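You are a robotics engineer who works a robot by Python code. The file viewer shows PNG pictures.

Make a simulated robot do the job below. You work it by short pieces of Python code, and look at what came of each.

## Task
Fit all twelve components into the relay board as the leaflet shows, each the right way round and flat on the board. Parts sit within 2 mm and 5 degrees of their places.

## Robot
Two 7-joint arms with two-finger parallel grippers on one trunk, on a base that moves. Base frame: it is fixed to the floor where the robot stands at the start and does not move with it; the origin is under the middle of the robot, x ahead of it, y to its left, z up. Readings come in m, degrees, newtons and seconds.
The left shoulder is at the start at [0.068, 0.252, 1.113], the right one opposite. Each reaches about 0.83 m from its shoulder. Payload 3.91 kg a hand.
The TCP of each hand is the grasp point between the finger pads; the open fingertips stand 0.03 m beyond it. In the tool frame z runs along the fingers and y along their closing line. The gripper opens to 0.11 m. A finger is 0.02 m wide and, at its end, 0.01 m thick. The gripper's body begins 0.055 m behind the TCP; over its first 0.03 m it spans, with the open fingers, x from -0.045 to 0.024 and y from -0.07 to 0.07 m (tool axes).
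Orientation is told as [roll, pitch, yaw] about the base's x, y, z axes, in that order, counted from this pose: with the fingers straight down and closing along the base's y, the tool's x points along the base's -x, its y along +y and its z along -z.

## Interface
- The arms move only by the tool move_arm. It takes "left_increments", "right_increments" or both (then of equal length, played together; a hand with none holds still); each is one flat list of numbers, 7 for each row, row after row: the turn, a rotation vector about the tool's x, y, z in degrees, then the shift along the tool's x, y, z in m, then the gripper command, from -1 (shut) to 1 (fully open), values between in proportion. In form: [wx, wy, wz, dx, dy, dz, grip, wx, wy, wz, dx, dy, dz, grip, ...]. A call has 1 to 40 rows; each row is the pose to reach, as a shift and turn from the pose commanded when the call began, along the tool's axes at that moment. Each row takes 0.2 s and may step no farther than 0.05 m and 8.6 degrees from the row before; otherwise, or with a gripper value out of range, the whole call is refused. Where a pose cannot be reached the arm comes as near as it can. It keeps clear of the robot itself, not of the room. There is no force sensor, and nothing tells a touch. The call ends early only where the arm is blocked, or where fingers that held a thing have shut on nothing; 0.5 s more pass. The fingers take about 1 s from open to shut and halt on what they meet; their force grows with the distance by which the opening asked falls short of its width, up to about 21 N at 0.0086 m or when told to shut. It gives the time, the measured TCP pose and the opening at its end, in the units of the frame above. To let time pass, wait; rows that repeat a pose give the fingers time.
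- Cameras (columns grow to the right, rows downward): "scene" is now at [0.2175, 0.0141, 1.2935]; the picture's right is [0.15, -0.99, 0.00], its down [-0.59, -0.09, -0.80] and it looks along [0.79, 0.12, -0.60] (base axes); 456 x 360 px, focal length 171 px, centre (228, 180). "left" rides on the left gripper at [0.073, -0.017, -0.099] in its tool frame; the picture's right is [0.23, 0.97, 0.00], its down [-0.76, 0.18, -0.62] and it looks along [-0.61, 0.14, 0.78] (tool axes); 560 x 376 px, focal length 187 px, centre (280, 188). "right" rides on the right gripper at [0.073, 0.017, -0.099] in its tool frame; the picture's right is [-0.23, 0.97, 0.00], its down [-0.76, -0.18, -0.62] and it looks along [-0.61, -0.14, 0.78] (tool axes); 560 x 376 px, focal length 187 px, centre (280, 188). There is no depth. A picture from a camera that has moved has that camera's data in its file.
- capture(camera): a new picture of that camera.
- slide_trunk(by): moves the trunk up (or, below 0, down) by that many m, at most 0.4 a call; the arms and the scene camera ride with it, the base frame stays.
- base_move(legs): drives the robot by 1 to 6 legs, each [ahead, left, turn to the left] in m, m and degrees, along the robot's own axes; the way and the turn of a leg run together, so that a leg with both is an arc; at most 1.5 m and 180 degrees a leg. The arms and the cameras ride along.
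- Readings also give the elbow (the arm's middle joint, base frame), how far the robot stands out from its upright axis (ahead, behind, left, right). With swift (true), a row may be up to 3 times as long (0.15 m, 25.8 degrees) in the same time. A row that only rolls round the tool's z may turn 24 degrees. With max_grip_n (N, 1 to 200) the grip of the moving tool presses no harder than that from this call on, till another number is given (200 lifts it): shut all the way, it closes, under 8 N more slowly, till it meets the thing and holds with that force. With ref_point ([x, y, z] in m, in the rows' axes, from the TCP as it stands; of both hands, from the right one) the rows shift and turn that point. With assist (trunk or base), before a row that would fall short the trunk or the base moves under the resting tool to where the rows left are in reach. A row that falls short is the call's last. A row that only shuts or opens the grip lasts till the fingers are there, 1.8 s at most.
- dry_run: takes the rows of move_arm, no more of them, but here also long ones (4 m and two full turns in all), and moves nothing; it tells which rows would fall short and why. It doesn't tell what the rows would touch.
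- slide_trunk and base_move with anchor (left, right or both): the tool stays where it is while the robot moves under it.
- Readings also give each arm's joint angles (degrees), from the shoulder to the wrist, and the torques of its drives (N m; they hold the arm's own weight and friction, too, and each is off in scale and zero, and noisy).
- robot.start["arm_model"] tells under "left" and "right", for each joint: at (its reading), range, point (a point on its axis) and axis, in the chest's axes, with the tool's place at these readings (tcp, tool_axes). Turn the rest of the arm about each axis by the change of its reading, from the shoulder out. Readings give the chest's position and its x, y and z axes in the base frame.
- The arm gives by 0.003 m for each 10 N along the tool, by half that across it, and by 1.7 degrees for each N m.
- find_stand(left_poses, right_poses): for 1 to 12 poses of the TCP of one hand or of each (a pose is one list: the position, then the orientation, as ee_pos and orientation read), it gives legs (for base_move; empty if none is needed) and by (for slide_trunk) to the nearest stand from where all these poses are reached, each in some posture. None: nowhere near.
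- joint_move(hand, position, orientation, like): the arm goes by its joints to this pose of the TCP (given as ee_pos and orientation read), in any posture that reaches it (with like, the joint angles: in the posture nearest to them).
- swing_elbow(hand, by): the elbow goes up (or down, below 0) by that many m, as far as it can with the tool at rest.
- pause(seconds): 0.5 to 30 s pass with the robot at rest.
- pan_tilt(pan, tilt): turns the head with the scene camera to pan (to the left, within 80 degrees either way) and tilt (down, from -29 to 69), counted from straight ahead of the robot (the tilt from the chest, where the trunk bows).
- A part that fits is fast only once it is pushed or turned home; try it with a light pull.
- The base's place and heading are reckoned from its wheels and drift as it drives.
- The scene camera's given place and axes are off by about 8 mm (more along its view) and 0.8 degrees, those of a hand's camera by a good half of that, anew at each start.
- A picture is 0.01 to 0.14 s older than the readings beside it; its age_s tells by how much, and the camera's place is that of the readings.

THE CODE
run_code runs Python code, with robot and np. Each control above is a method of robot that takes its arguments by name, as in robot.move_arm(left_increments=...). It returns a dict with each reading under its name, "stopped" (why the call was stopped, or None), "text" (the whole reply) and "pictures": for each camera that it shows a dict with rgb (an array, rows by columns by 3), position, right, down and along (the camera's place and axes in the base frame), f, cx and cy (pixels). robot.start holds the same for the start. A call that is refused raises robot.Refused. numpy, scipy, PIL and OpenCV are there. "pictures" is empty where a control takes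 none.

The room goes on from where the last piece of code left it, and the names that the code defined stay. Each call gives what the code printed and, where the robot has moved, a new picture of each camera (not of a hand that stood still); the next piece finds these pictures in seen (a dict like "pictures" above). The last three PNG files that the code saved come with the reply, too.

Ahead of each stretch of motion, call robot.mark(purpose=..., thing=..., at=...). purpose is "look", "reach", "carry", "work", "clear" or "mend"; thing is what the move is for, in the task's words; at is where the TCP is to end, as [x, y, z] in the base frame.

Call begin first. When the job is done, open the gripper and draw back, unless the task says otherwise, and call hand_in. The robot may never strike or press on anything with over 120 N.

Request:
begin()

```text
The code runs in /workdir/runs/start0.
time: 0.0
left_ee_pos: [0.4215, 0.3031, 1.2108]
left_orientation: [0.0, 0.0, 0.1]
left_width: 0.1099
left_joint angles: [3.6, 131.5, 54.2, 99.7, 130.9, -101.2, 42.1]
left_joint torques: [11.77, 6.23, 5.43, -2.79, -0.08, -0.06, -0.01]
left_elbow: [0.1861, 0.484, 1.3195]
right_ee_pos: [0.4966, -0.0425, 1.1473]
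right_orientation: [-0.2, 0.0, 0.0]
right_width: 0.1101
right_joint angles: [134.8, 13.4, -72.8, 80.7, -76.9, 112.6, -107.6]
right_joint torques: [17.8, 0.74, 6.82, -0.51, -0.08, 0.1, 0.17]
right_elbow: [0.3846, -0.2984, 1.2131]
trunk travel left (down, up): [-0.378, 0.137]
robot x, y, heading: [-0.0021, 0.0014, -0.0]
stands out: [0.543, 0.299, 0.565, 0.375]
chest position: [0.0506, -0.0003, 1.1241]
chest axes: [[0.8767, 0.0, -0.4811], [0.0, 1.0, 0.0], [0.4811, 0.0, 0.8767]]
head pan, tilt: [8.5, 36.7]
at 0 s; pictures: scene, right, left
```

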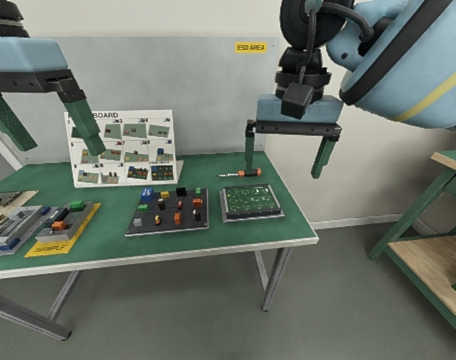

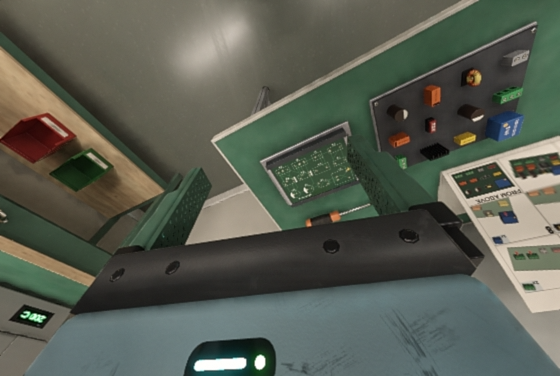

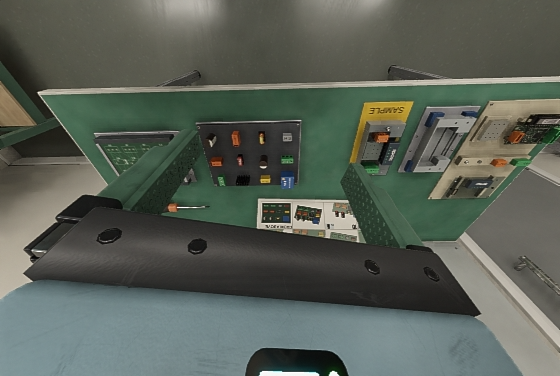

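```python
from PIL import Image
import cv2, os
s=robot.start
print(s.keys())
for k,p in s['pictures'].items():
    print(k,{a:b for a,b in p.items() if a!='rgb'},p['rgb'].shape)
print(s['arm_model'])
def up(p,box,sc,name):
    im=Image.fromarray(p['rgb'] if isinstance(p,dict) else p)
    if box: im=im.crop(box)
    im=im.resize((int(im.width*sc),int(im.height*sc)),Image.BICUBIC); im.save(name)
up(s['pictures']['scene'],(0,90,330,290),4,'a.png')
up(s['pictures']['right'],(240,0,560,320),4,'b.png')
up(s['pictures']['left'],(80,80,480,260),4,'c.png')
print([x for x in dir(robot) if not x.startswith('_')])
```

```text
dict_keys(['stopped', 'text', 'time', 'left_ee_pos', 'left_orientation', 'left_width', 'left_joint angles', 'left_joint torques', 'left_elbow', 'right_ee_pos', 'right_orientation', 'right_width', 'right_joint angles', 'right_joint torques', 'right_elbow', 'trunk travel left (down, up)', 'robot x, y, heading', 'stands out', 'chest position', 'chest axes', 'head pan, tilt', 'pictures', 'arm_model'])
scene {'position': array([0.2175, 0.0141, 1.2935]), 'right': array([ 0.1485, -0.9889,  0.    ]), 'down': array([-0.5913, -0.0888, -0.8015]), 'along': array([ 0.7926,  0.119 , -0.598 ]), 'f': 170.9, 'cx': 228.0, 'cy': 180.0, 'age_s': 0.031} (360, 456, 3)
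right {'position': array([ 0.4247, -0.0253,  1.2463]), 'right': array([ 0.2256,  0.9742, -0.0012]), 'down': array([ 0.7623, -0.1757,  0.6229]), 'along': array([ 0.6066, -0.1414, -0.7823]), 'f': 186.6, 'cx': 280.0, 'cy': 188.0, 'age_s': 0.022} (376, 560, 3)
left {'position': array([0.348 , 0.2841, 1.31  ]), 'right': array([-2.281e-01,  9.736e-01,  3.000e-04]), 'down': array([0.761 , 0.178 , 0.6239]), 'along': array([ 0.6074,  0.1426, -0.7815]), 'f': 186.6, 'cx': 280.0, 'cy': 188.0, 'age_s': 0.029} (376, 560, 3)
{'left': {'at': [3.58, 131.5, 54.24, 99.75, 130.89, -101.25, 42.12], 'range': [[-66.0, 170.0], [-23.0, 147.0], [-147.0, 147.0], [2.0, 144.0], [-164.0, 164.0], [-115.0, 115.0], [-172.0, 172.0]], 'point': [[0.02, 0.182, 0.0], [0.02, 0.252, 0.0], [0.0159, 0.3268, 0.066], [0.0226, 0.4851, 0.2394], [0.0776, 0.44, 0.3135], [0.1914, 0.3028, 0.4225], [0.2178, 0.3028, 0.3743]], 'axis': [[0.0, -1.0, 0.0], [0.998, 0.0, 0.0625], [0.0414, -0.7489, -0.6613], [0.8373, 0.3872, -0.3861], [-0.5444, 0.6568, -0.5218], [-0.587, -0.7427, -0.3224], [-0.4816, 0.0002, 0.8764]], 'slides': [False, False, False, False, False, False, False], 'tcp': [0.2829, 0.3027, 0.256], 'tool_axes': [[-0.8764, -0.0014, -0.4816], [-0.0011, 1.0, -0.0009], [0.4816, -0.0002, -0.8764]]}, 'right': {'at': [134.77, 13.43, -72.82, 80.75, -76.88, 112.62, -107.64], 'range': [[-66.0, 170.0], [-23.0, 147.0], [-147.0, 147.0], [2.0, 144.0], [-164.0, 164.0], [-115.0, 115.0], [-172.0, 172.0]], 'point': [[0.02, -0.182, 0.0], [0.02, -0.252, 0.0], [0.0889, -0.2752, 0.0684], [0.2483, -0.3014, 0.2389], [0.275, -0.2263, 0.3038], [0.2878, -0.0425, 0.4023], [0.3142, -0.0426, 0.354]], 'axis': [[0.0, -1.0, 0.0], [0.7043, 0.0, -0.7099], [0.6905, -0.2323, 0.685], [-0.7216, -0.2872, 0.6299], [0.0613, 0.8798, 0.4714], [-0.8354, 0.3037, -0.4582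], [0.4806, -0.0009, -0.8769]], 'slides': [False, False, False, False, False, False, False], 'tcp': [0.3791, -0.0427, 0.2357], 'tool_axes': [[-0.8769, 0.0007, -0.4806], [0.001, 1.0, -0.0005], [0.4806, -0.0009, -0.8769]]}}
['Refused', 'start']
at 0 s; pictures: a.png, b.png, c.png
```

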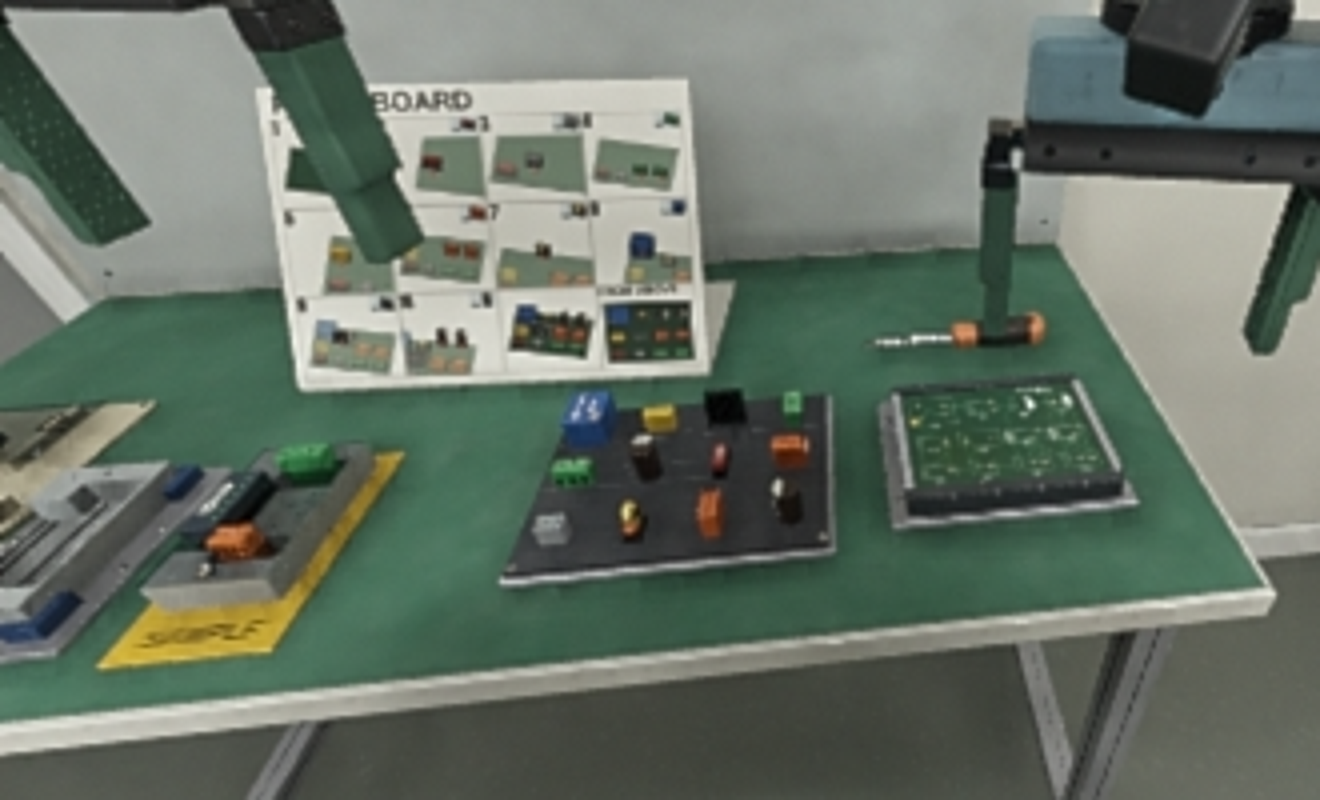

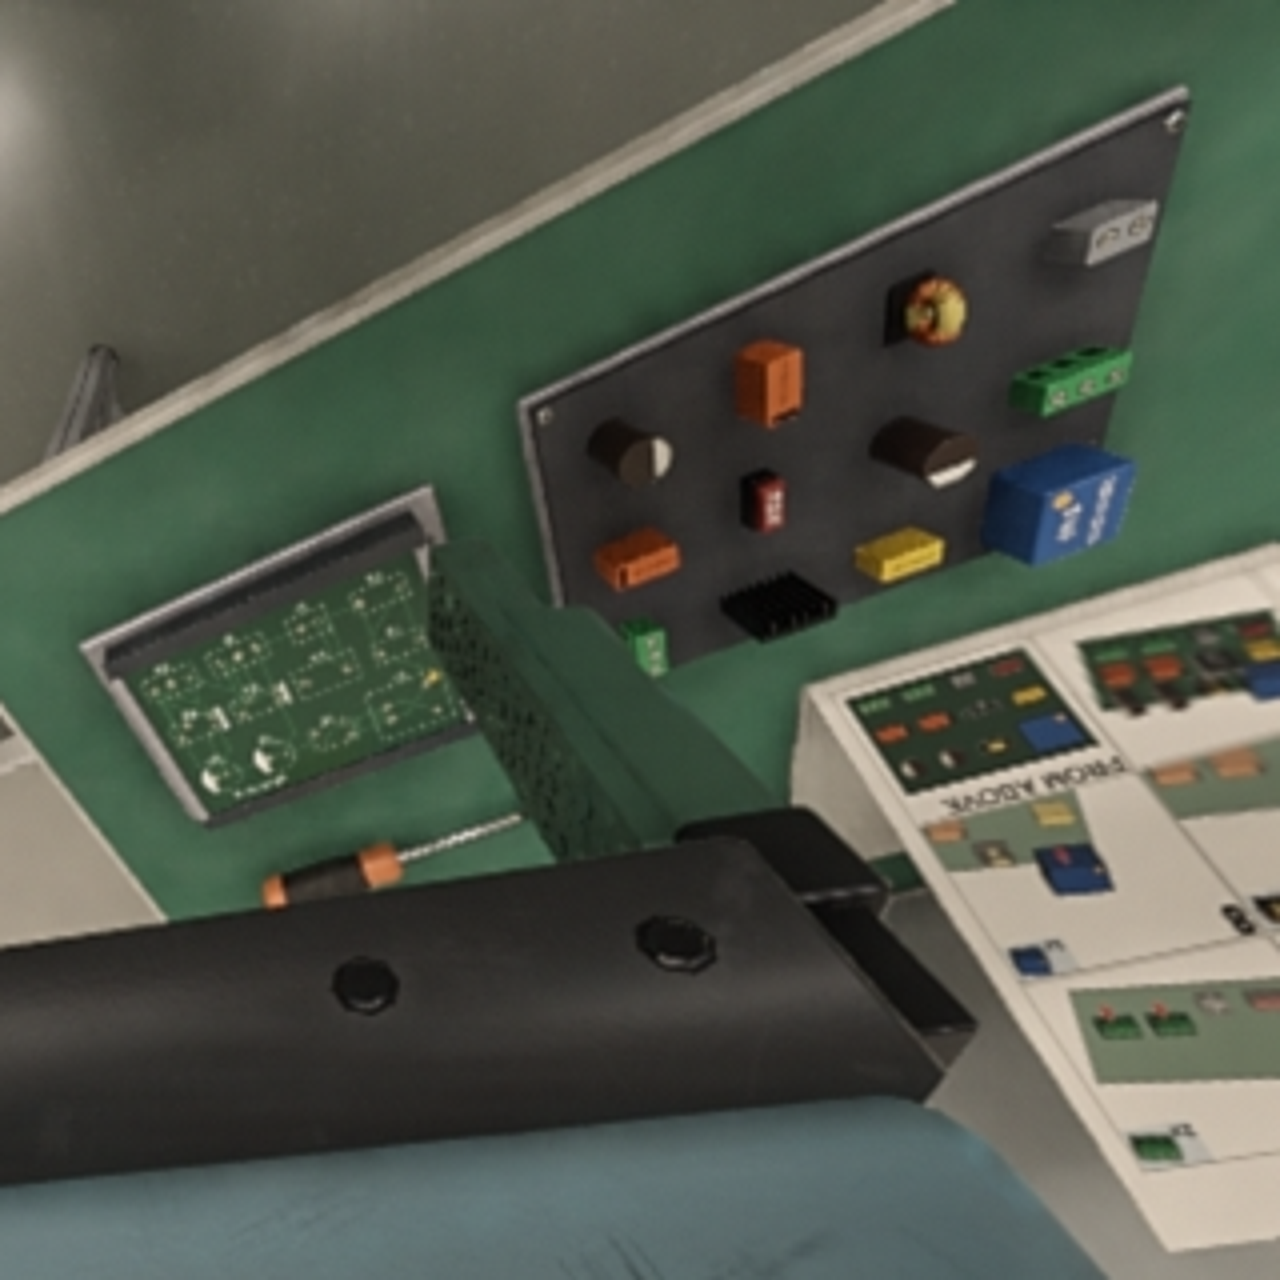

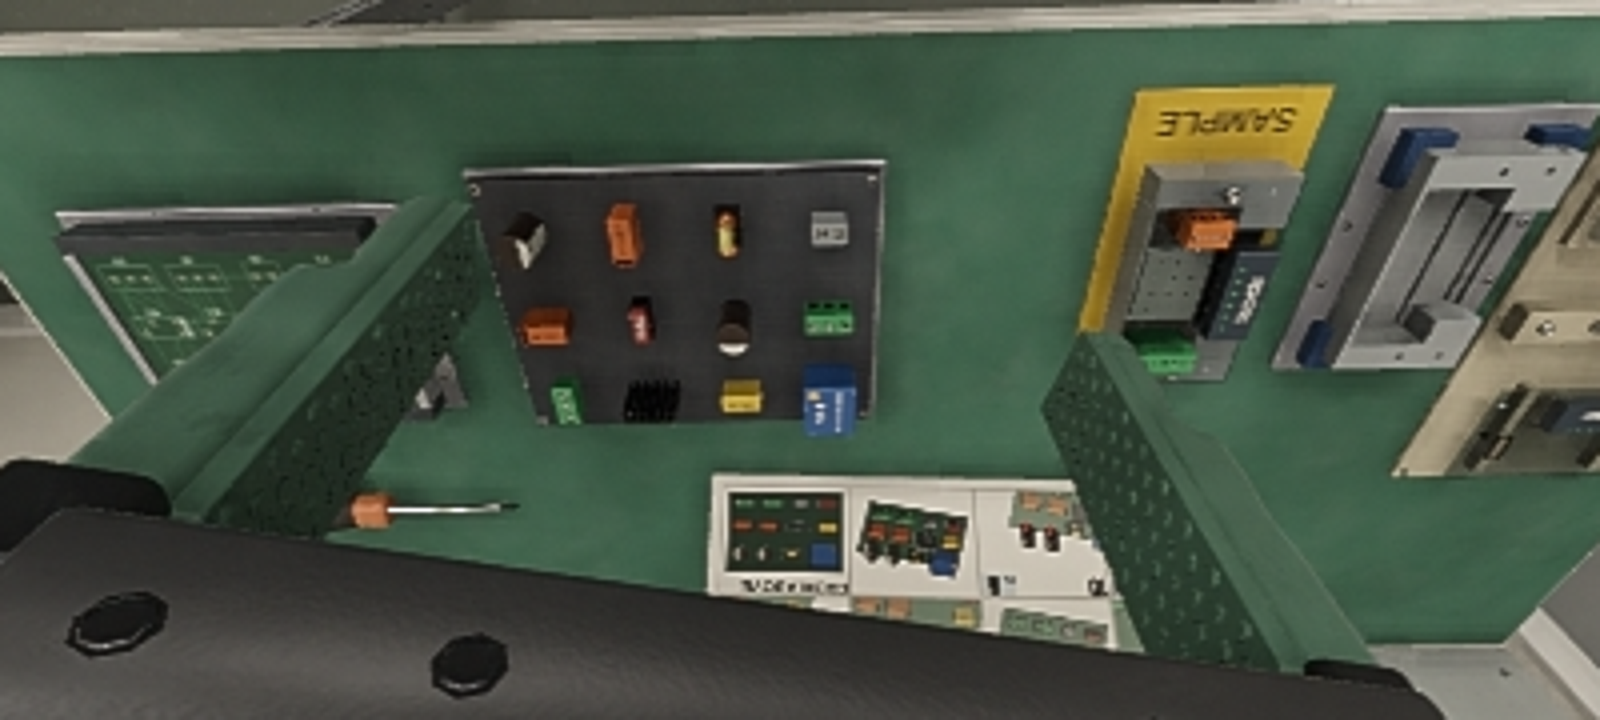

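```python
from scipy.spatial.transform import Rotation as Rot
np.set_printoptions(precision=4,suppress=True,linewidth=150)
def ray(p,u,v):
    d=np.array(p['along'])+np.array(p['right'])*(u-p['cx'])/p['f']+np.array(p['down'])*(v-p['cy'])/p['f']
    return np.array(p['position']),d/np.linalg.norm(d)
def tri(obs):
    A=np.zeros((3,3));b=np.zeros(3);R=[]
    for p,u,v in obs:
        o,d=ray(p,u,v);M=np.eye(3)-np.outer(d,d);A+=M;b+=M@o;R.append((o,M))
    x=np.linalg.solve(A,b)
    return x,[float(np.linalg.norm(M@(x-o)).round(4)) for o,M in R]
def onz(p,u,v,z):
    o,d=ray(p,u,v);return o+d*(z-o[2])/d[2]
def proj(p,X):
    d=np.asarray(X)-p['position'];z=d@p['along']
    return np.stack([p['cx']+p['f']*(d@p['right'])/z,p['cy']+p['f']*(d@p['down'])/z],-1)
S,Rr,L=[s['pictures'][k] for k in('scene','right','left')]
print('tray FL',tri([(S,125.5,235.75),(L,301.5,120),(Rr,536.75,22)]))
print('tray FR',tri([(S,208.75,227.75),(L,196.25,122.5),(Rr,369.75,100.75)]))
print('board base FR',tri([(S,1139/4,90+502/4),(L,80+56/4,80+213/4),(Rr,240+80/4,645/4)]))
print('board base FL',tri([(S,895/4,90+527/4),(Rr,240+431/4,487/4)]))
print('leaflet BR',tri([(S,710/4,90+372/4),(L,80+712/4,80+476/4),(Rr,240+806/4,688/4)]))
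print('table FR',tri([(S,1274/4,90+590/4),(L,39,94),(Rr,213,138)]))
for z in (0.85,):
  for n,(u,v) in dict(lBL=(298,390),lBR=(710,372),pcbFL=(918,487),pcbFR=(1110,470),pcbBR=(1070,380),pcbBL=(900,395),trayBR=(833,396),tableBR=(1057,243)).items():
    print(n,onz(S,u/4,90+v/4,z))
```

```text
tray FL (array([0.4898, 0.3738, 0.8452]), [0.0053, 0.0028, 0.0076])
tray FR (array([0.5512, 0.1235, 0.8519]), [0.0048, 0.0027, 0.005])
board base FR (array([ 0.6294, -0.1197,  0.8629]), [0.0066, 0.0031, 0.0038])
board base FL (array([0.5994, 0.0881, 0.8245]), [0.0021, 0.0021])
leaflet BR (array([0.7652, 0.311 , 0.8499]), [0.0089, 0.0037, 0.0063])
table FR (array([ 0.5558, -0.2047,  0.862 ]), [0.0035, 0.004, 0.0011])
lBL [0.6611 0.7169 0.85  ]
lBR [0.7525 0.3109 0.85  ]
pcbFL [0.6237 0.0698 0.85  ]
pcbFR [ 0.6692 -0.0968  0.85  ]
pcbBR [ 0.7953 -0.0659  0.85  ]
pcbBL [0.7448 0.1056 0.85  ]
trayBR [0.7331 0.1725 0.85  ]
tableBR [ 1.108  -0.0586  0.85  ]
at 0 s; pictures: none, as the robot has not moved
```

```python
from scipy.optimize import least_squares
AM=s['arm_model']
R0=np.diag([-1.,1,-1])
def ori2R(o): return Rot.from_euler('xyz',o,degrees=True).as_matrix()@R0
def R2ori(R): return Rot.from_matrix(R@R0.T).as_euler('xyz',degrees=True)
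def fk(hand,q,pts=False):
    m=AM[hand];R=np.eye(3);t=np.zeros(3);P=[]
    for i in range(7):
        a=np.array(m['axis'][i]);a/=np.linalg.norm(a);p=np.array(m['point'][i])
        P.append(R@p+t)
        Ri=Rot.from_rotvec(a*np.radians(q[i]-m['at'][i])).as_matrix()
        t=R@(p-Ri@p)+t;R=R@Ri
    T=np.array(m['tool_axes']).T
    out=(R@np.array(m['tcp'])+t,R@T)
    return out+(np.array(P),) if pts else out
def fkw(hand,r):
    C=np.array(r['chest axes']).T;c=np.array(r['chest position'])
    p,R=fk(hand,r[hand+'_joint angles']);return C@p+c,C@R
for h in('left','right'):
    p,R=fkw(h,s);print(p,R)
    print(np.array(s['chest axes']).T@np.array(AM[h]['tool_axes']))
print(tri([(S,688/4,90+80/4),(S,688/4,90+80/4+1e-3)]) if 0 else '')
# leaflet top corners: assume the sides are square to the bottom edge
BL=onz(S,298/4,90+390/4,.85);BR=onz(S,710/4,90+372/4,.85);e=(BL-BR)/np.linalg.norm(BL-BR)
for B,(u,v) in((BL,(256,88)),(BR,(688,80))):
    o,d=ray(S,u/4,90+v/4);t=((B-o)@e)/(d@e);print(o+t*d,np.linalg.norm(o+t*d-B))
print(np.degrees(np.arctan2(-e[0],e[1])))
a=onz(L,39,94,.85);b=onz(L,559,80,.85);print(a,b,np.degrees(np.arctan2(a[0]-b[0],b[1]-a[1])))
a=onz(S,1274/4,90+590/4,.85);b=onz(S,0,90+720/4,.85);print(a,b,np.degrees(np.arctan2(a[0]-b[0],b[1]-a[1])))
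import time
t=time.time();c=[robot.capture(camera='left') for i in range(3)];print(time.time()-t,c[0].keys(),c[0]['text'],c[2]['text'])
a=[x['pictures']['left']['rgb'].astype(float) for x in c];print(np.std(a[0]-a[1]),np.std(a[0]-a[2]),np.std(a[0]-L['rgb']))
print(os.cpu_count())
```

```text
[0.422  0.3025 1.2125] [[-1.     -0.0021  0.0013]
 [-0.0021  1.     -0.0012]
 [-0.0013 -0.0013 -1.    ]]
[[-0.5366 -0.0013 -0.8439]
 [-0.0011  1.     -0.0009]
 [ 0.8439  0.0005 -0.5366]]
[ 0.4965 -0.0428  1.1487] [[-1.      0.0017  0.0002]
 [ 0.0017  1.     -0.0002]
 [-0.0002 -0.0002 -1.    ]]
[[-0.5376  0.0002 -0.8432]
 [ 0.001   1.     -0.0005]
 [ 0.8432 -0.0011 -0.5376]]

[0.808  0.75   1.1074] 0.29819423630072717
[0.8933 0.3426 1.1087] 0.2962155041489115
12.692755014065542
[ 0.5656 -0.2214  0.85  ] [0.2779 0.8863 0.85  ] 14.56283942663142
[ 0.5611 -0.208   0.85  ] [0.3406 0.6191 0.85  ] 14.931075243982479
0.9122886657714844 dict_keys(['stopped', 'text', 'taken', 'pictures']) taken taken
2.314857271363012 1.5839161140622782 1.0805460514341874
2
at 0 s; pictures: none, as the robot has not moved
```

```python
TH=np.radians(14.5);U=np.array([np.cos(TH),np.sin(TH),0]);V=np.array([-np.sin(TH),np.cos(TH),0]);Z=np.array([0,0,1.])
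def uv(X): return np.array([X@U,X@V,X[2]])
def W(u,v,z): return u*U+v*V+z*Z
print('bench foot',uv(onz(S,372,260,0)))
print('table foot R',uv(onz(S,265,310,0)),'L',uv(onz(S,68,337,0)))
for z in(.15,.25): print('shelf',uv(onz(S,385,245,z)),uv(onz(S,456,318,z)))
for z in(.8,.9,1.0): print('top',uv(onz(S,431,154,z)),uv(onz(S,456,168,z)))
print('table FR',uv(onz(S,1274/4,90+590/4,.85)))
print(uv(BL),uv(BR))
up(S,None,3,'a.png');up(Rr,None,2.5,'b.png');up(L,None,2.5,'c.png')
```

```text
bench foot [ 0.7873 -1.2267  0.    ]
table foot R [ 0.5593 -0.31    0.    ] L [0.5515 0.8365 0.    ]
shelf [ 0.8164 -1.2736  0.15  ] [ 0.3779 -1.2897  0.15  ]
shelf [ 0.7638 -1.1658  0.25  ] [ 0.3636 -1.1805  0.25  ]
top [ 1.0064 -1.3616  0.8   ] [ 0.8521 -1.3294  0.8   ]
top [ 0.8458 -1.0939  0.9   ] [ 0.7229 -1.0683  0.9   ]
top [ 0.6853 -0.8263  1.    ] [ 0.5936 -0.8072  1.    ]
table FR [ 0.4912 -0.3419  0.85  ]
[0.8195 0.5285 0.85  ] [0.8064 0.1126 0.85  ]
at 0 s; pictures: a.png, b.png, c.png
```

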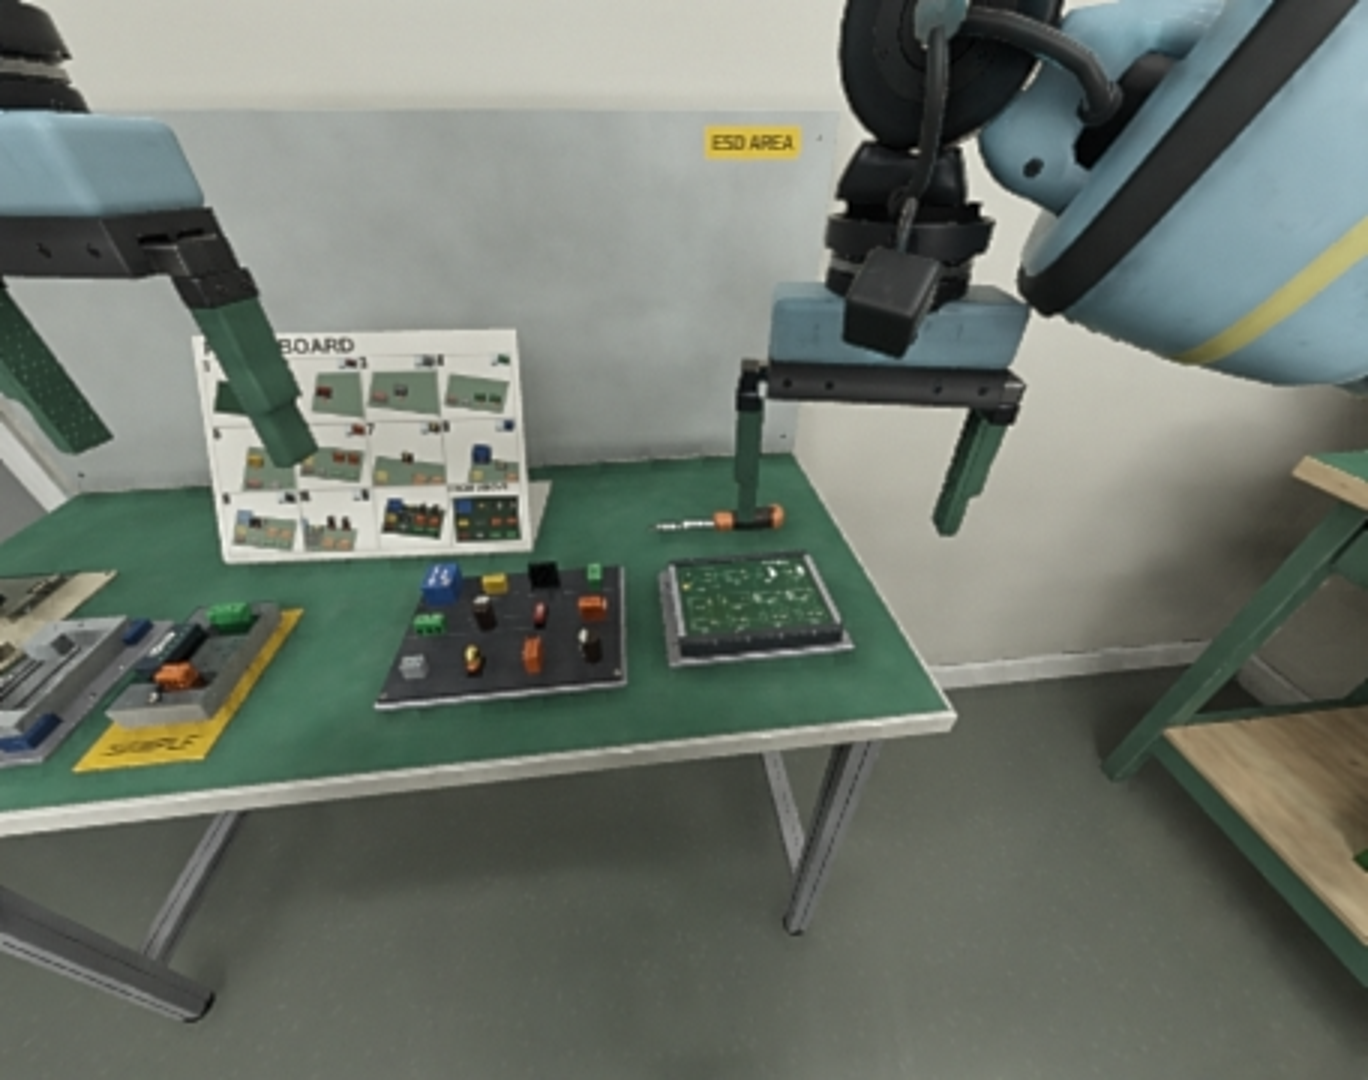

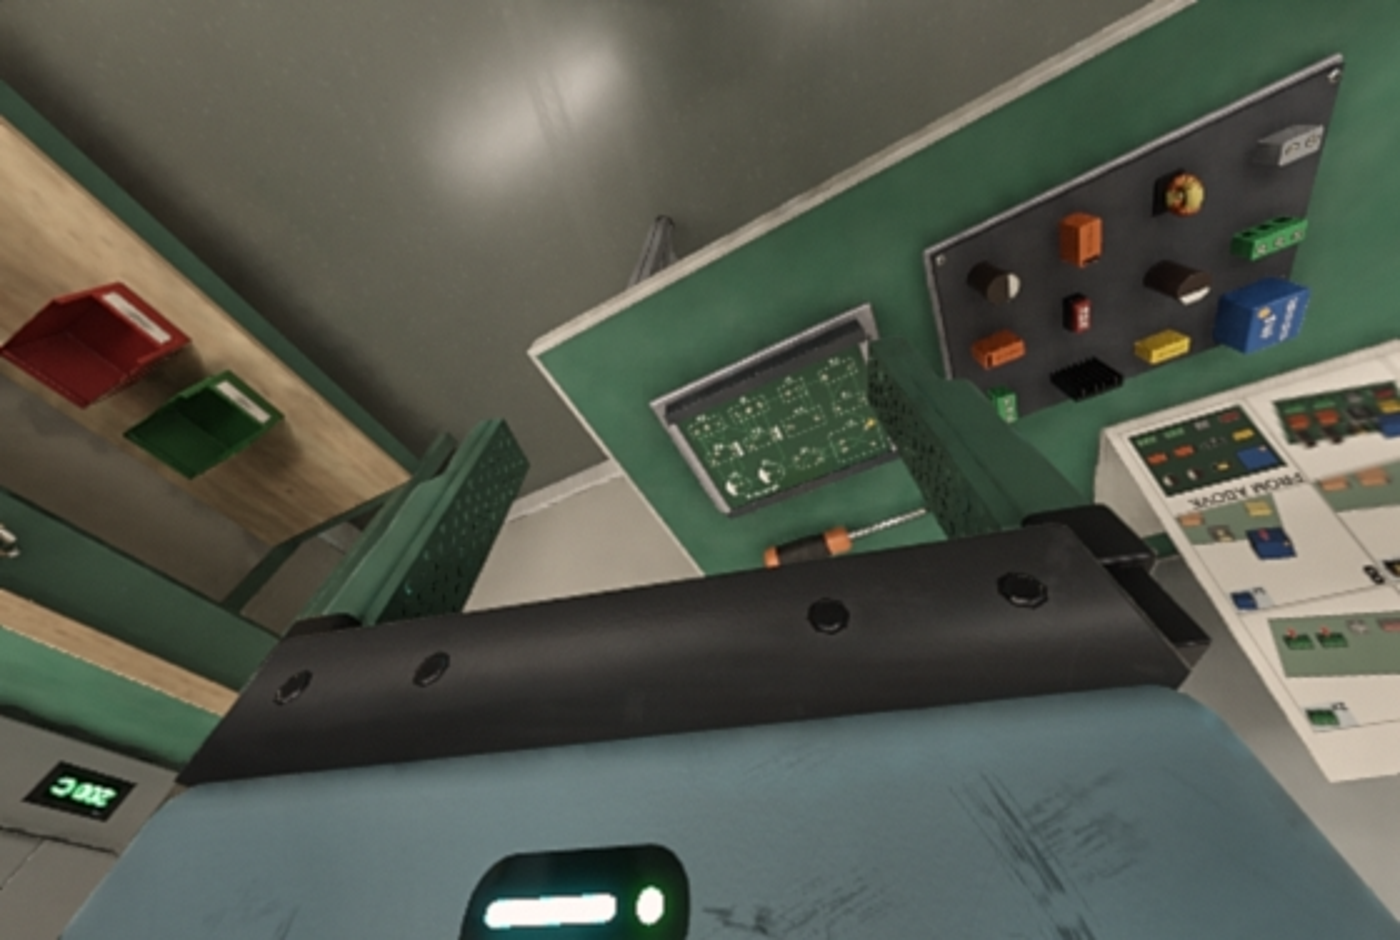

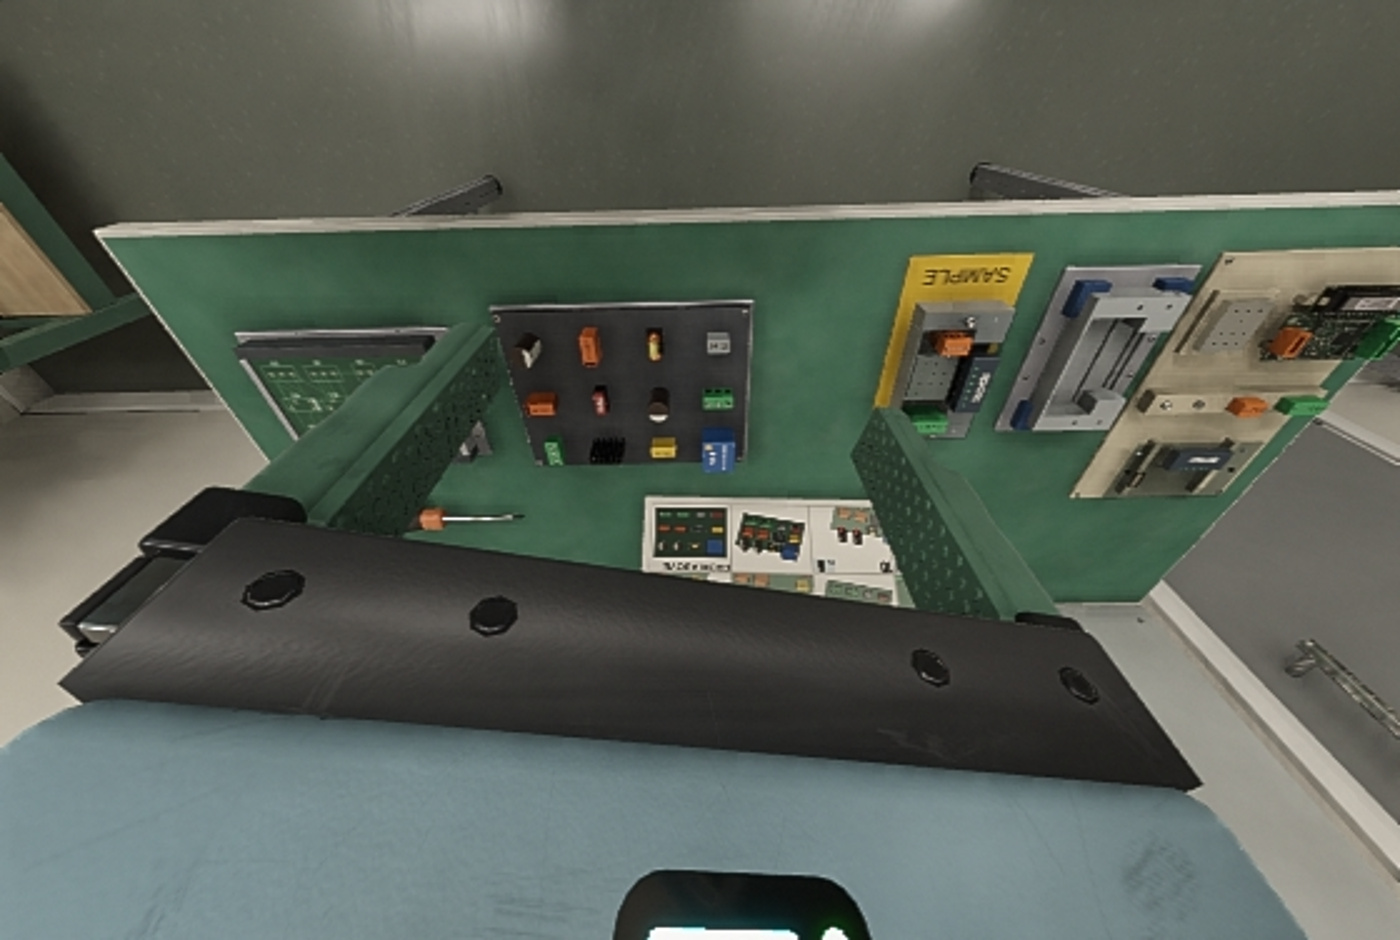

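```python
d=W(0.15,-0.17,0)-np.array([-0.0021,0.0014,0])
dl=Rot.from_euler('z',-TH/2).apply(d)/np.sinc(TH/2/np.pi)
robot.mark(purpose='reach',thing='components and relay board',at=list(W(0.15+0.4236,-0.17+0.3017,1.21)))
r=robot.base_move(legs=[[float(dl[0]),float(dl[1]),14.5]])
print(r['text'])
```

```text
time: 2.5
left_ee_pos: [0.5306, 0.2654, 1.2103]
left_orientation: [-0.1, 0.0, 13.8]
left_width: 0.1099
left_joint angles: [3.6, 131.5, 54.2, 99.7, 130.9, -101.2, 42.1]
left_joint torques: [11.8, 6.88, 5.43, -2.91, -0.1, -0.1, -0.04]
left_elbow: [0.2578, 0.3852, 1.3209]
right_ee_pos: [0.685, -0.0526, 1.1477]
right_orientation: [-0.1, 0.0, 13.7]
right_width: 0.1101
right_joint angles: [134.8, 13.4, -72.8, 80.7, -76.9, 112.6, -107.6]
right_joint torques: [17.5, 0.91, 7.05, -0.31, -0.05, 0.07, 0.17]
right_elbow: [0.6394, -0.3322, 1.2127]
trunk travel left (down, up): [-0.378, 0.137]
robot x, y, heading: [0.1921, -0.125, 13.8]
stands out: [0.543, 0.299, 0.565, 0.375]
chest position: [0.2436, -0.117, 1.1223]
chest axes: [[0.8516, 0.2089, -0.4809], [-0.2383, 0.9712, -0.0001], [0.467, 0.1147, 0.8768]]
head pan, tilt: [8.5, 36.7]
at 2 s; pictures: scene, right, left
```

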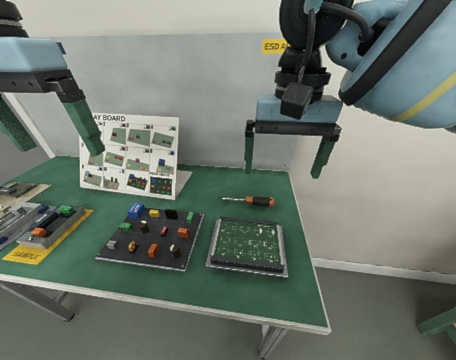

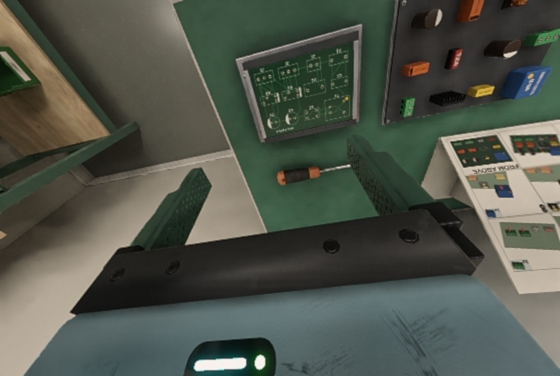

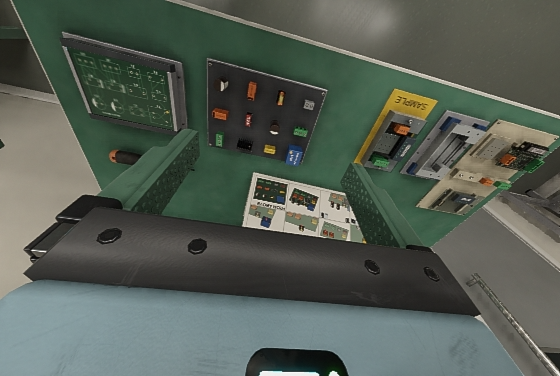

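```python
import pickle
LOG=[]
last=r
def cap(cam,n=4,tag=''):
    ps=[robot.capture(camera=cam)['pictures'][cam] for i in range(n)]
    p=dict(ps[0]);p['img']=np.mean([q['rgb'].astype(np.float32) for q in ps],0);p['rgb']=np.clip(p['img']+.5,0,255).astype(np.uint8)
    p['cam']=cam;p['tag']=tag;p['read']={k:v for k,v in last.items() if k not in('pictures','text')}
    p['id']=len(LOG);LOG.append(p);return p
def rect(p,O,ex,ey,w,h,res,name=None,gain=1.,gam=1.):
    # O: top-left corner, ex to the right, ey down
    xs=(np.arange(int(round(w/res)))+.5)*res;ys=(np.arange(int(round(h/res)))+.5)*res
    X=O+xs[None,:,None]*ex+ys[:,None,None]*ey
    q=proj(p,X).astype(np.float32)-.5
    im=cv2.remap(p.get('img',p['rgb']).astype(np.float32),q[...,0],q[...,1],cv2.INTER_CUBIC)
    if name: Image.fromarray(np.clip(255*(np.clip(im,0,255)/255)**gam*gain,0,255).astype(np.uint8)).save(name)
    return im
S1,R1,L1=cap('scene'),cap('right'),cap('left')
rect(L1,W(.80,.30,.86),-V,-U,.62,.28,.0004,'a.png')
rect(R1,W(.80,.30,.86),-V,-U,.62,.28,.0004,'b.png')
up(S1,(60,100,320,290),5,'c.png')
```

```text
at 2 s; pictures: a.png, b.png, c.png
```

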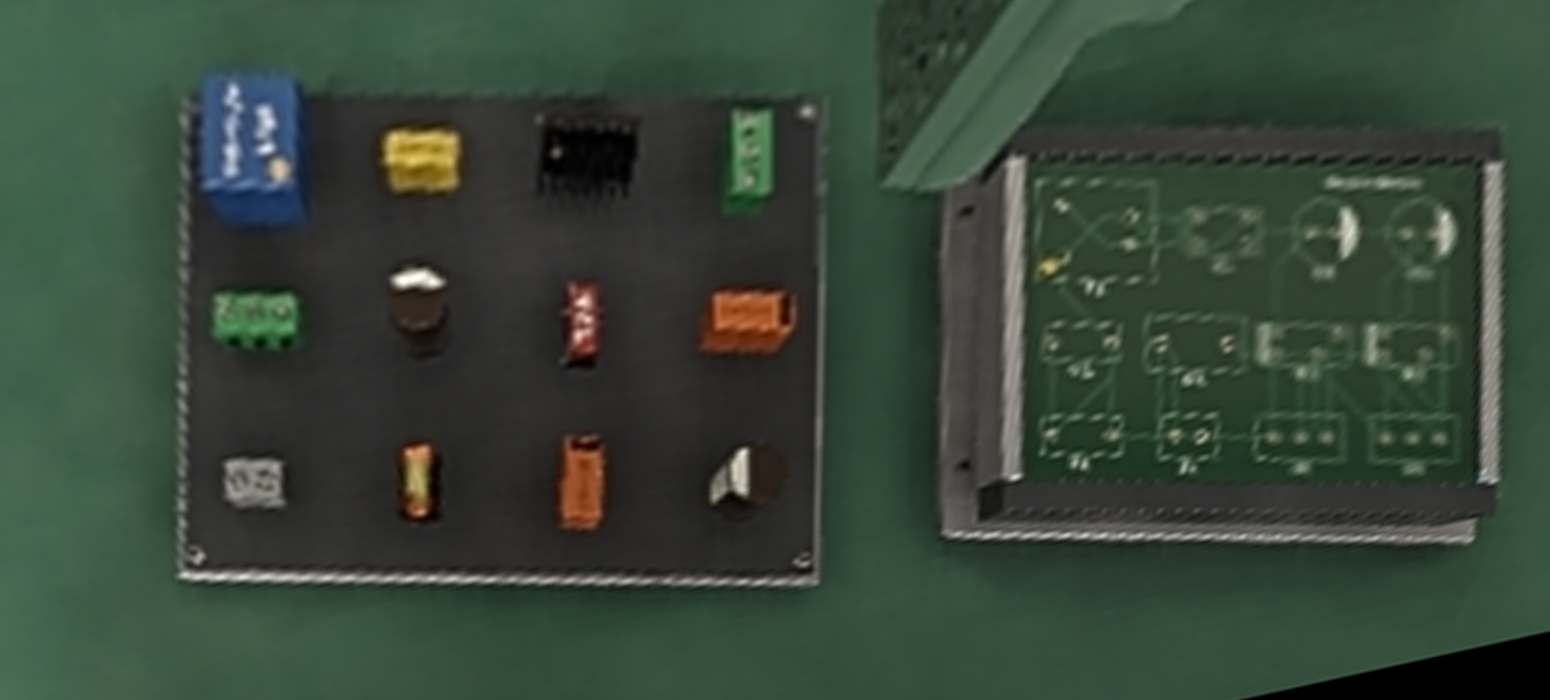

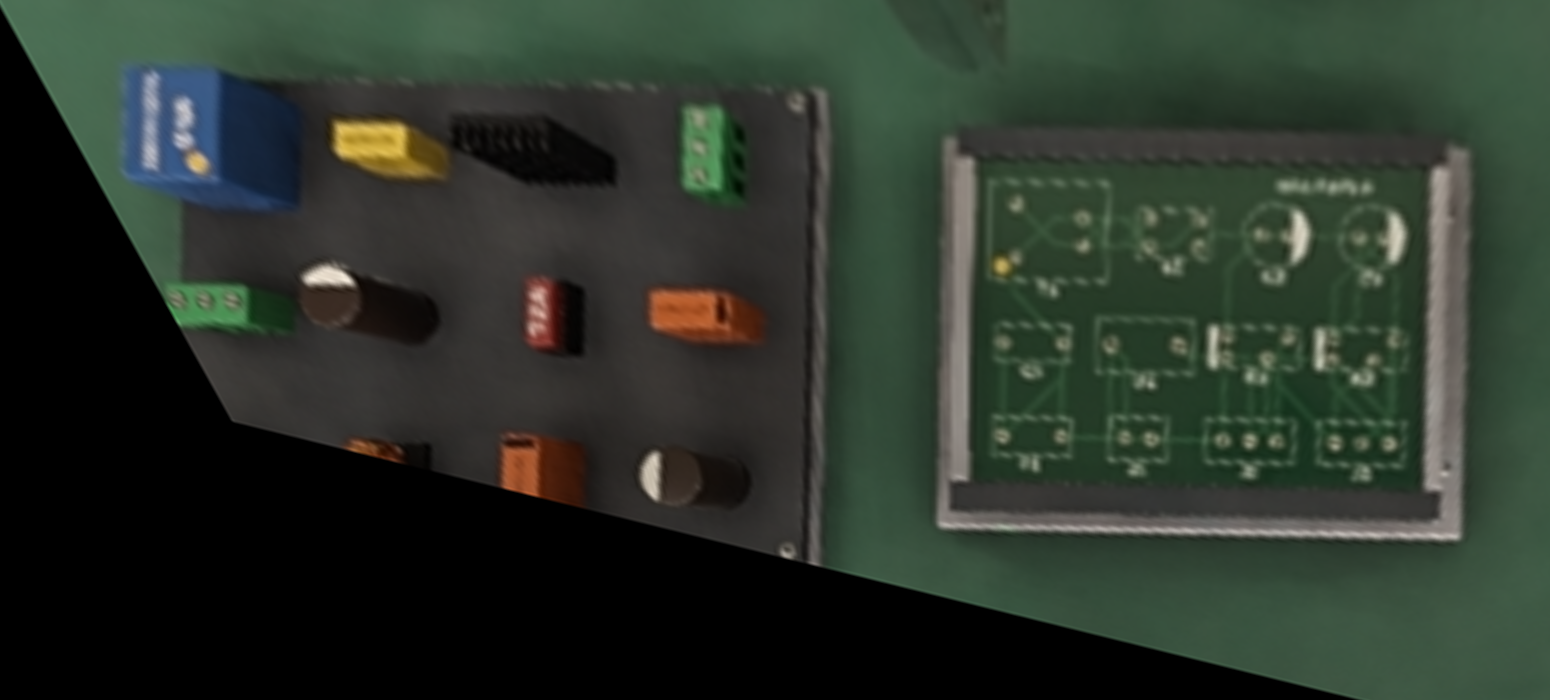

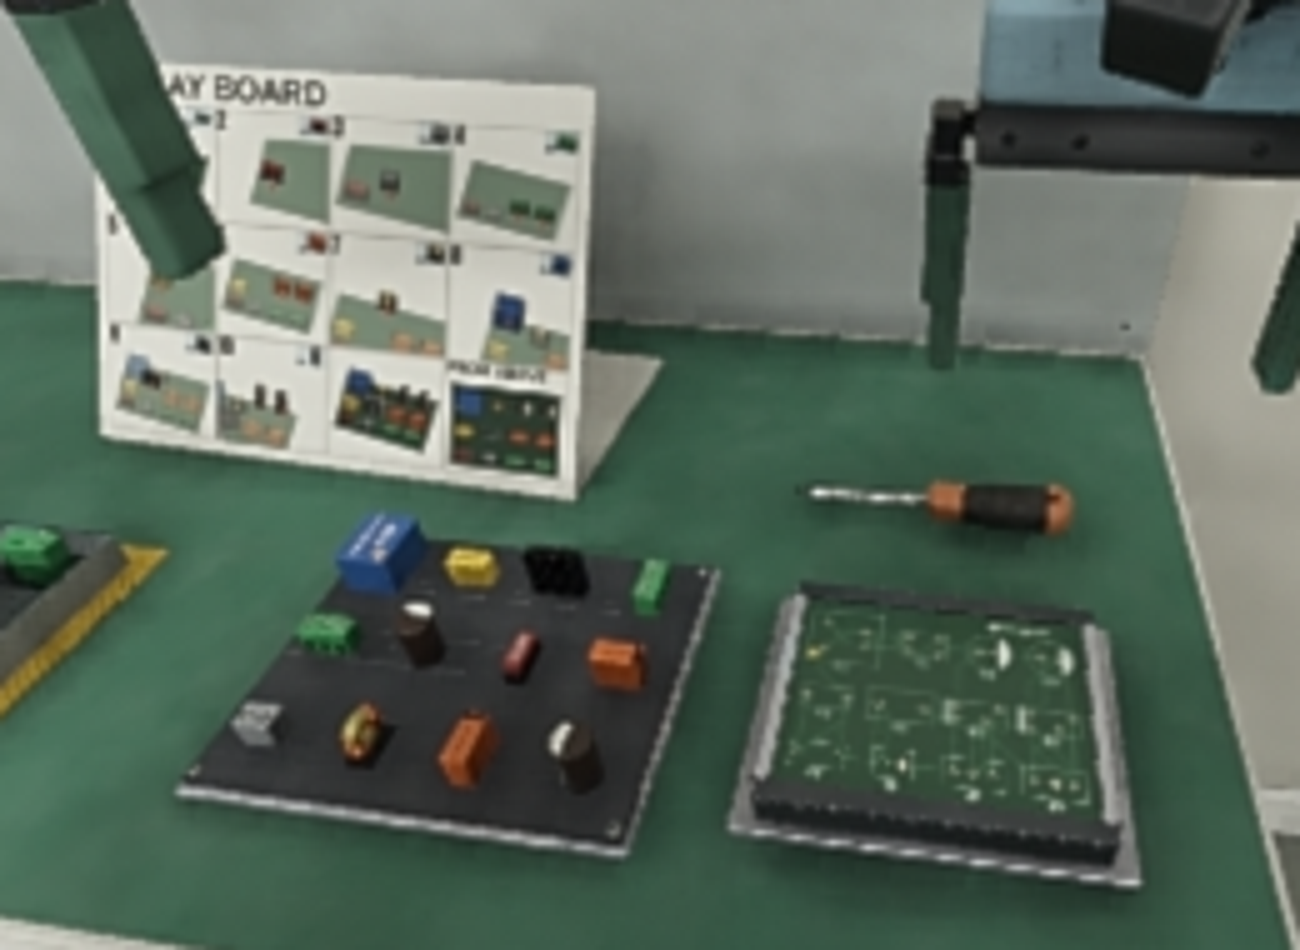

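```python
from scipy.spatial.transform import Slerp
from scipy.ndimage import gaussian_filter1d
CMD={h:[np.array(r[h+'_ee_pos']),ori2R(r[h+'_orientation']),1.0] for h in('left','right')}
def g_of(w): return float(np.clip(w/0.11*2-1,-1,1))
def plan(h,wps,vs=0.04,ws=7.5,n=None,blend=0.08,wz=20.):
    """wps: list of (pos,R,grip); gives evenly eased poses"""
    P=[CMD[h][0]]+[np.asarray(w[0]) for w in wps];Rs=[CMD[h][1]]+[w[1] for w in wps];G=[CMD[h][2]]+[w[2] for w in wps]
    c=[0]
    for i in range(len(wps)):
        a=np.degrees(Rot.from_matrix(Rs[i].T@Rs[i+1]).magnitude())
        v=wps[i][3] if len(wps[i])>3 else vs
        c.append(c[-1]+max(np.linalg.norm(P[i+1]-P[i])/v,a/ws,1e-3))
    c=np.array(c);N=n or max(1,int(np.ceil(c[-1]+(1 if c[-1]>2 else 0))))
    w=np.ones(N)
    if N>=4: w[0]=w[-1]=.5
    t=np.minimum(np.cumsum(w)/w.sum()*c[-1],c[-1])
    sl=Slerp(c,Rot.from_matrix(np.array(Rs)));P=np.array(P)
    return [(np.array([np.interp(x,c,P[:,k]) for k in range(3)]),sl(x).as_matrix(),float(np.interp(x,c,G))) for x in t]
def rows(h,poses):
    p0,R0_,_=CMD[h];out=[]
    for p,R,g in poses:
        out+=list(np.degrees(Rot.from_matrix(R0_.T@R).as_rotvec()))+list(R0_.T@(p-p0))+[g]
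    return [float(x) for x in out]
def dry(**hp):
    d=robot.dry_run(**{h+'_increments':rows(h,ps) for h,ps in hp.items()});print(d['text']);return d
HIST=[]
def run(kw={},quiet=False,**hp):
    global last
    rr=robot.move_arm(**{h+'_increments':rows(h,ps) for h,ps in hp.items()},**kw);last=rr
    for h,ps in hp.items():
        CMD[h]=list(ps[-1])
        p=np.array(rr[h+'_ee_pos']);R=ori2R(rr[h+'_orientation'])
        if not quiet: print(h,'t',rr['time'],'uvz',uv(p),'err mm',(uv(p-CMD[h][0])*1e3).round(2),'deg',uv(np.degrees(Rot.from_matrix(R@CMD[h][1].T).as_rotvec())).round(2),'w',rr[h+'_width'],'\n   q',rr[h+'_joint angles'],'tq',rr[h+'_joint torques'])
    HIST.append(({h:[np.copy(x) for x in CMD[h]] for h in CMD},{k:v for k,v in rr.items() if k!='pictures'}))
    if rr['stopped']: print('STOPPED',rr['stopped'],rr['text'])
    return rr
def Rdown(yaw): return Rot.from_euler('z',np.degrees(TH)+yaw,degrees=True).as_matrix()@R0
CAMT={'left':np.array([.073,-.017,-.099]),'right':np.array([.073,.017,-.099])}
# leaflet check
print('leaflet BR',uv(tri([(S1,60+577/5,100+498/5),(L1,252.5,172.5),(R1,441,137)])[0]), tri([(S1,60+577/5,100+498/5),(L1,252.5,172.5),(R1,441,137)])[1])
print('leaflet TR',uv(tri([(S1,60+596/5,100+85/5),(R1,527,293)])[0]))
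eup=.5*U+.866*Z;nl=-.866*U+.5*Z
Rl=Rot.from_rotvec(V*np.radians(-36)).as_matrix()@Rdown(-6)
camL=W(.81,.235,.85)+eup*.165+nl*.225
pl=camL-Rl@CAMT['left'];print(uv(pl),'tip clearance',(pl+Rl@[-.01,0,.03]-W(.81,.25,.85))@nl)
Robs=np.stack([Z,U,V],1);pobs=W(.67,-.35,.895)
Rmid=Slerp([0,1],Rot.from_matrix([CMD['right'][1],Robs]))(.75).as_matrix()
pr=plan('right',[(W(.665,-.36,1.0),Rmid,1),(pobs,Robs,1)])
plf=plan('left',[(pl,Rl,1)],n=len(pr))
print(len(pr));d=dry(left=plf,right=pr);print(d.keys())
```

```text
leaflet BR [0.8206 0.0982 0.8529] [0.008, 0.0039, 0.0054]
leaflet TR [0.9673 0.0955 1.1155]
[0.816  0.2443 1.069 ] tip clearance 0.07284942546511738
17
every row is in reach
dict_keys(['stopped', 'text', 'every row is in reach', 'pictures'])
at 2 s; pictures: scene
```

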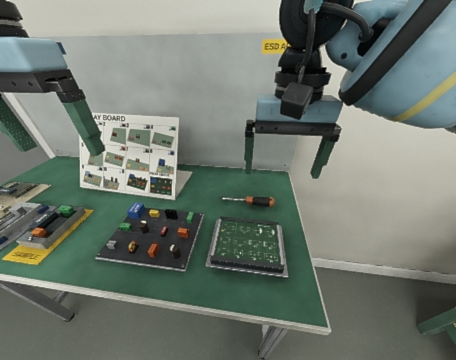

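```python
print('table edge',uv(onz(R1,175,5,.85)),uv(onz(R1,262,230,.85)),uv(onz(S1,330,331,.85)))
camL=W(.82,.235,.85)+eup*.16+nl*.21
pl=camL-Rl@CAMT['left']
plf=plan('left',[(pl,Rl,1)],n=len(pr))
robot.mark(purpose='look',thing='leaflet',at=list(pl))
rr=run(left=plf,right=pr)
L2,R2=cap('left',6),cap('right',6)
rect(L2,W(.82,.53,.85)+eup*.31,-V,-eup,.45,.32,.0003,'a.png')
```

```text
table edge [ 0.4982 -0.3499  0.85  ] [ 1.0422 -0.3803  0.85  ] [ 0.492 -0.35   0.85 ]
left t 6.4 uvz [0.836  0.2448 1.0603] err mm [-0.49  0.5   3.11] deg [ 0.07  0.16 -0.06] w 0.1099 
   q [-24.9, 129.5, 48.9, 78.0, 100.0, -50.6, 18.4] tq [16.9, 5.45, 6.26, -1.58, -0.35, 0.47, 0.04]
right t 6.4 uvz [ 0.6728 -0.3502  0.8941] err mm [ 2.84 -0.22 -0.9 ] deg [0.1  0.02 0.1 ] w 0.1101 
   q [74.5, 49.4, -61.4, 84.3, -21.0, 61.1, -101.1] tq [14.74, 5.26, 6.47, 3.83, 0.74, 0.2, 0.21]
at 6 s; pictures: scene, right, left, a.png
```

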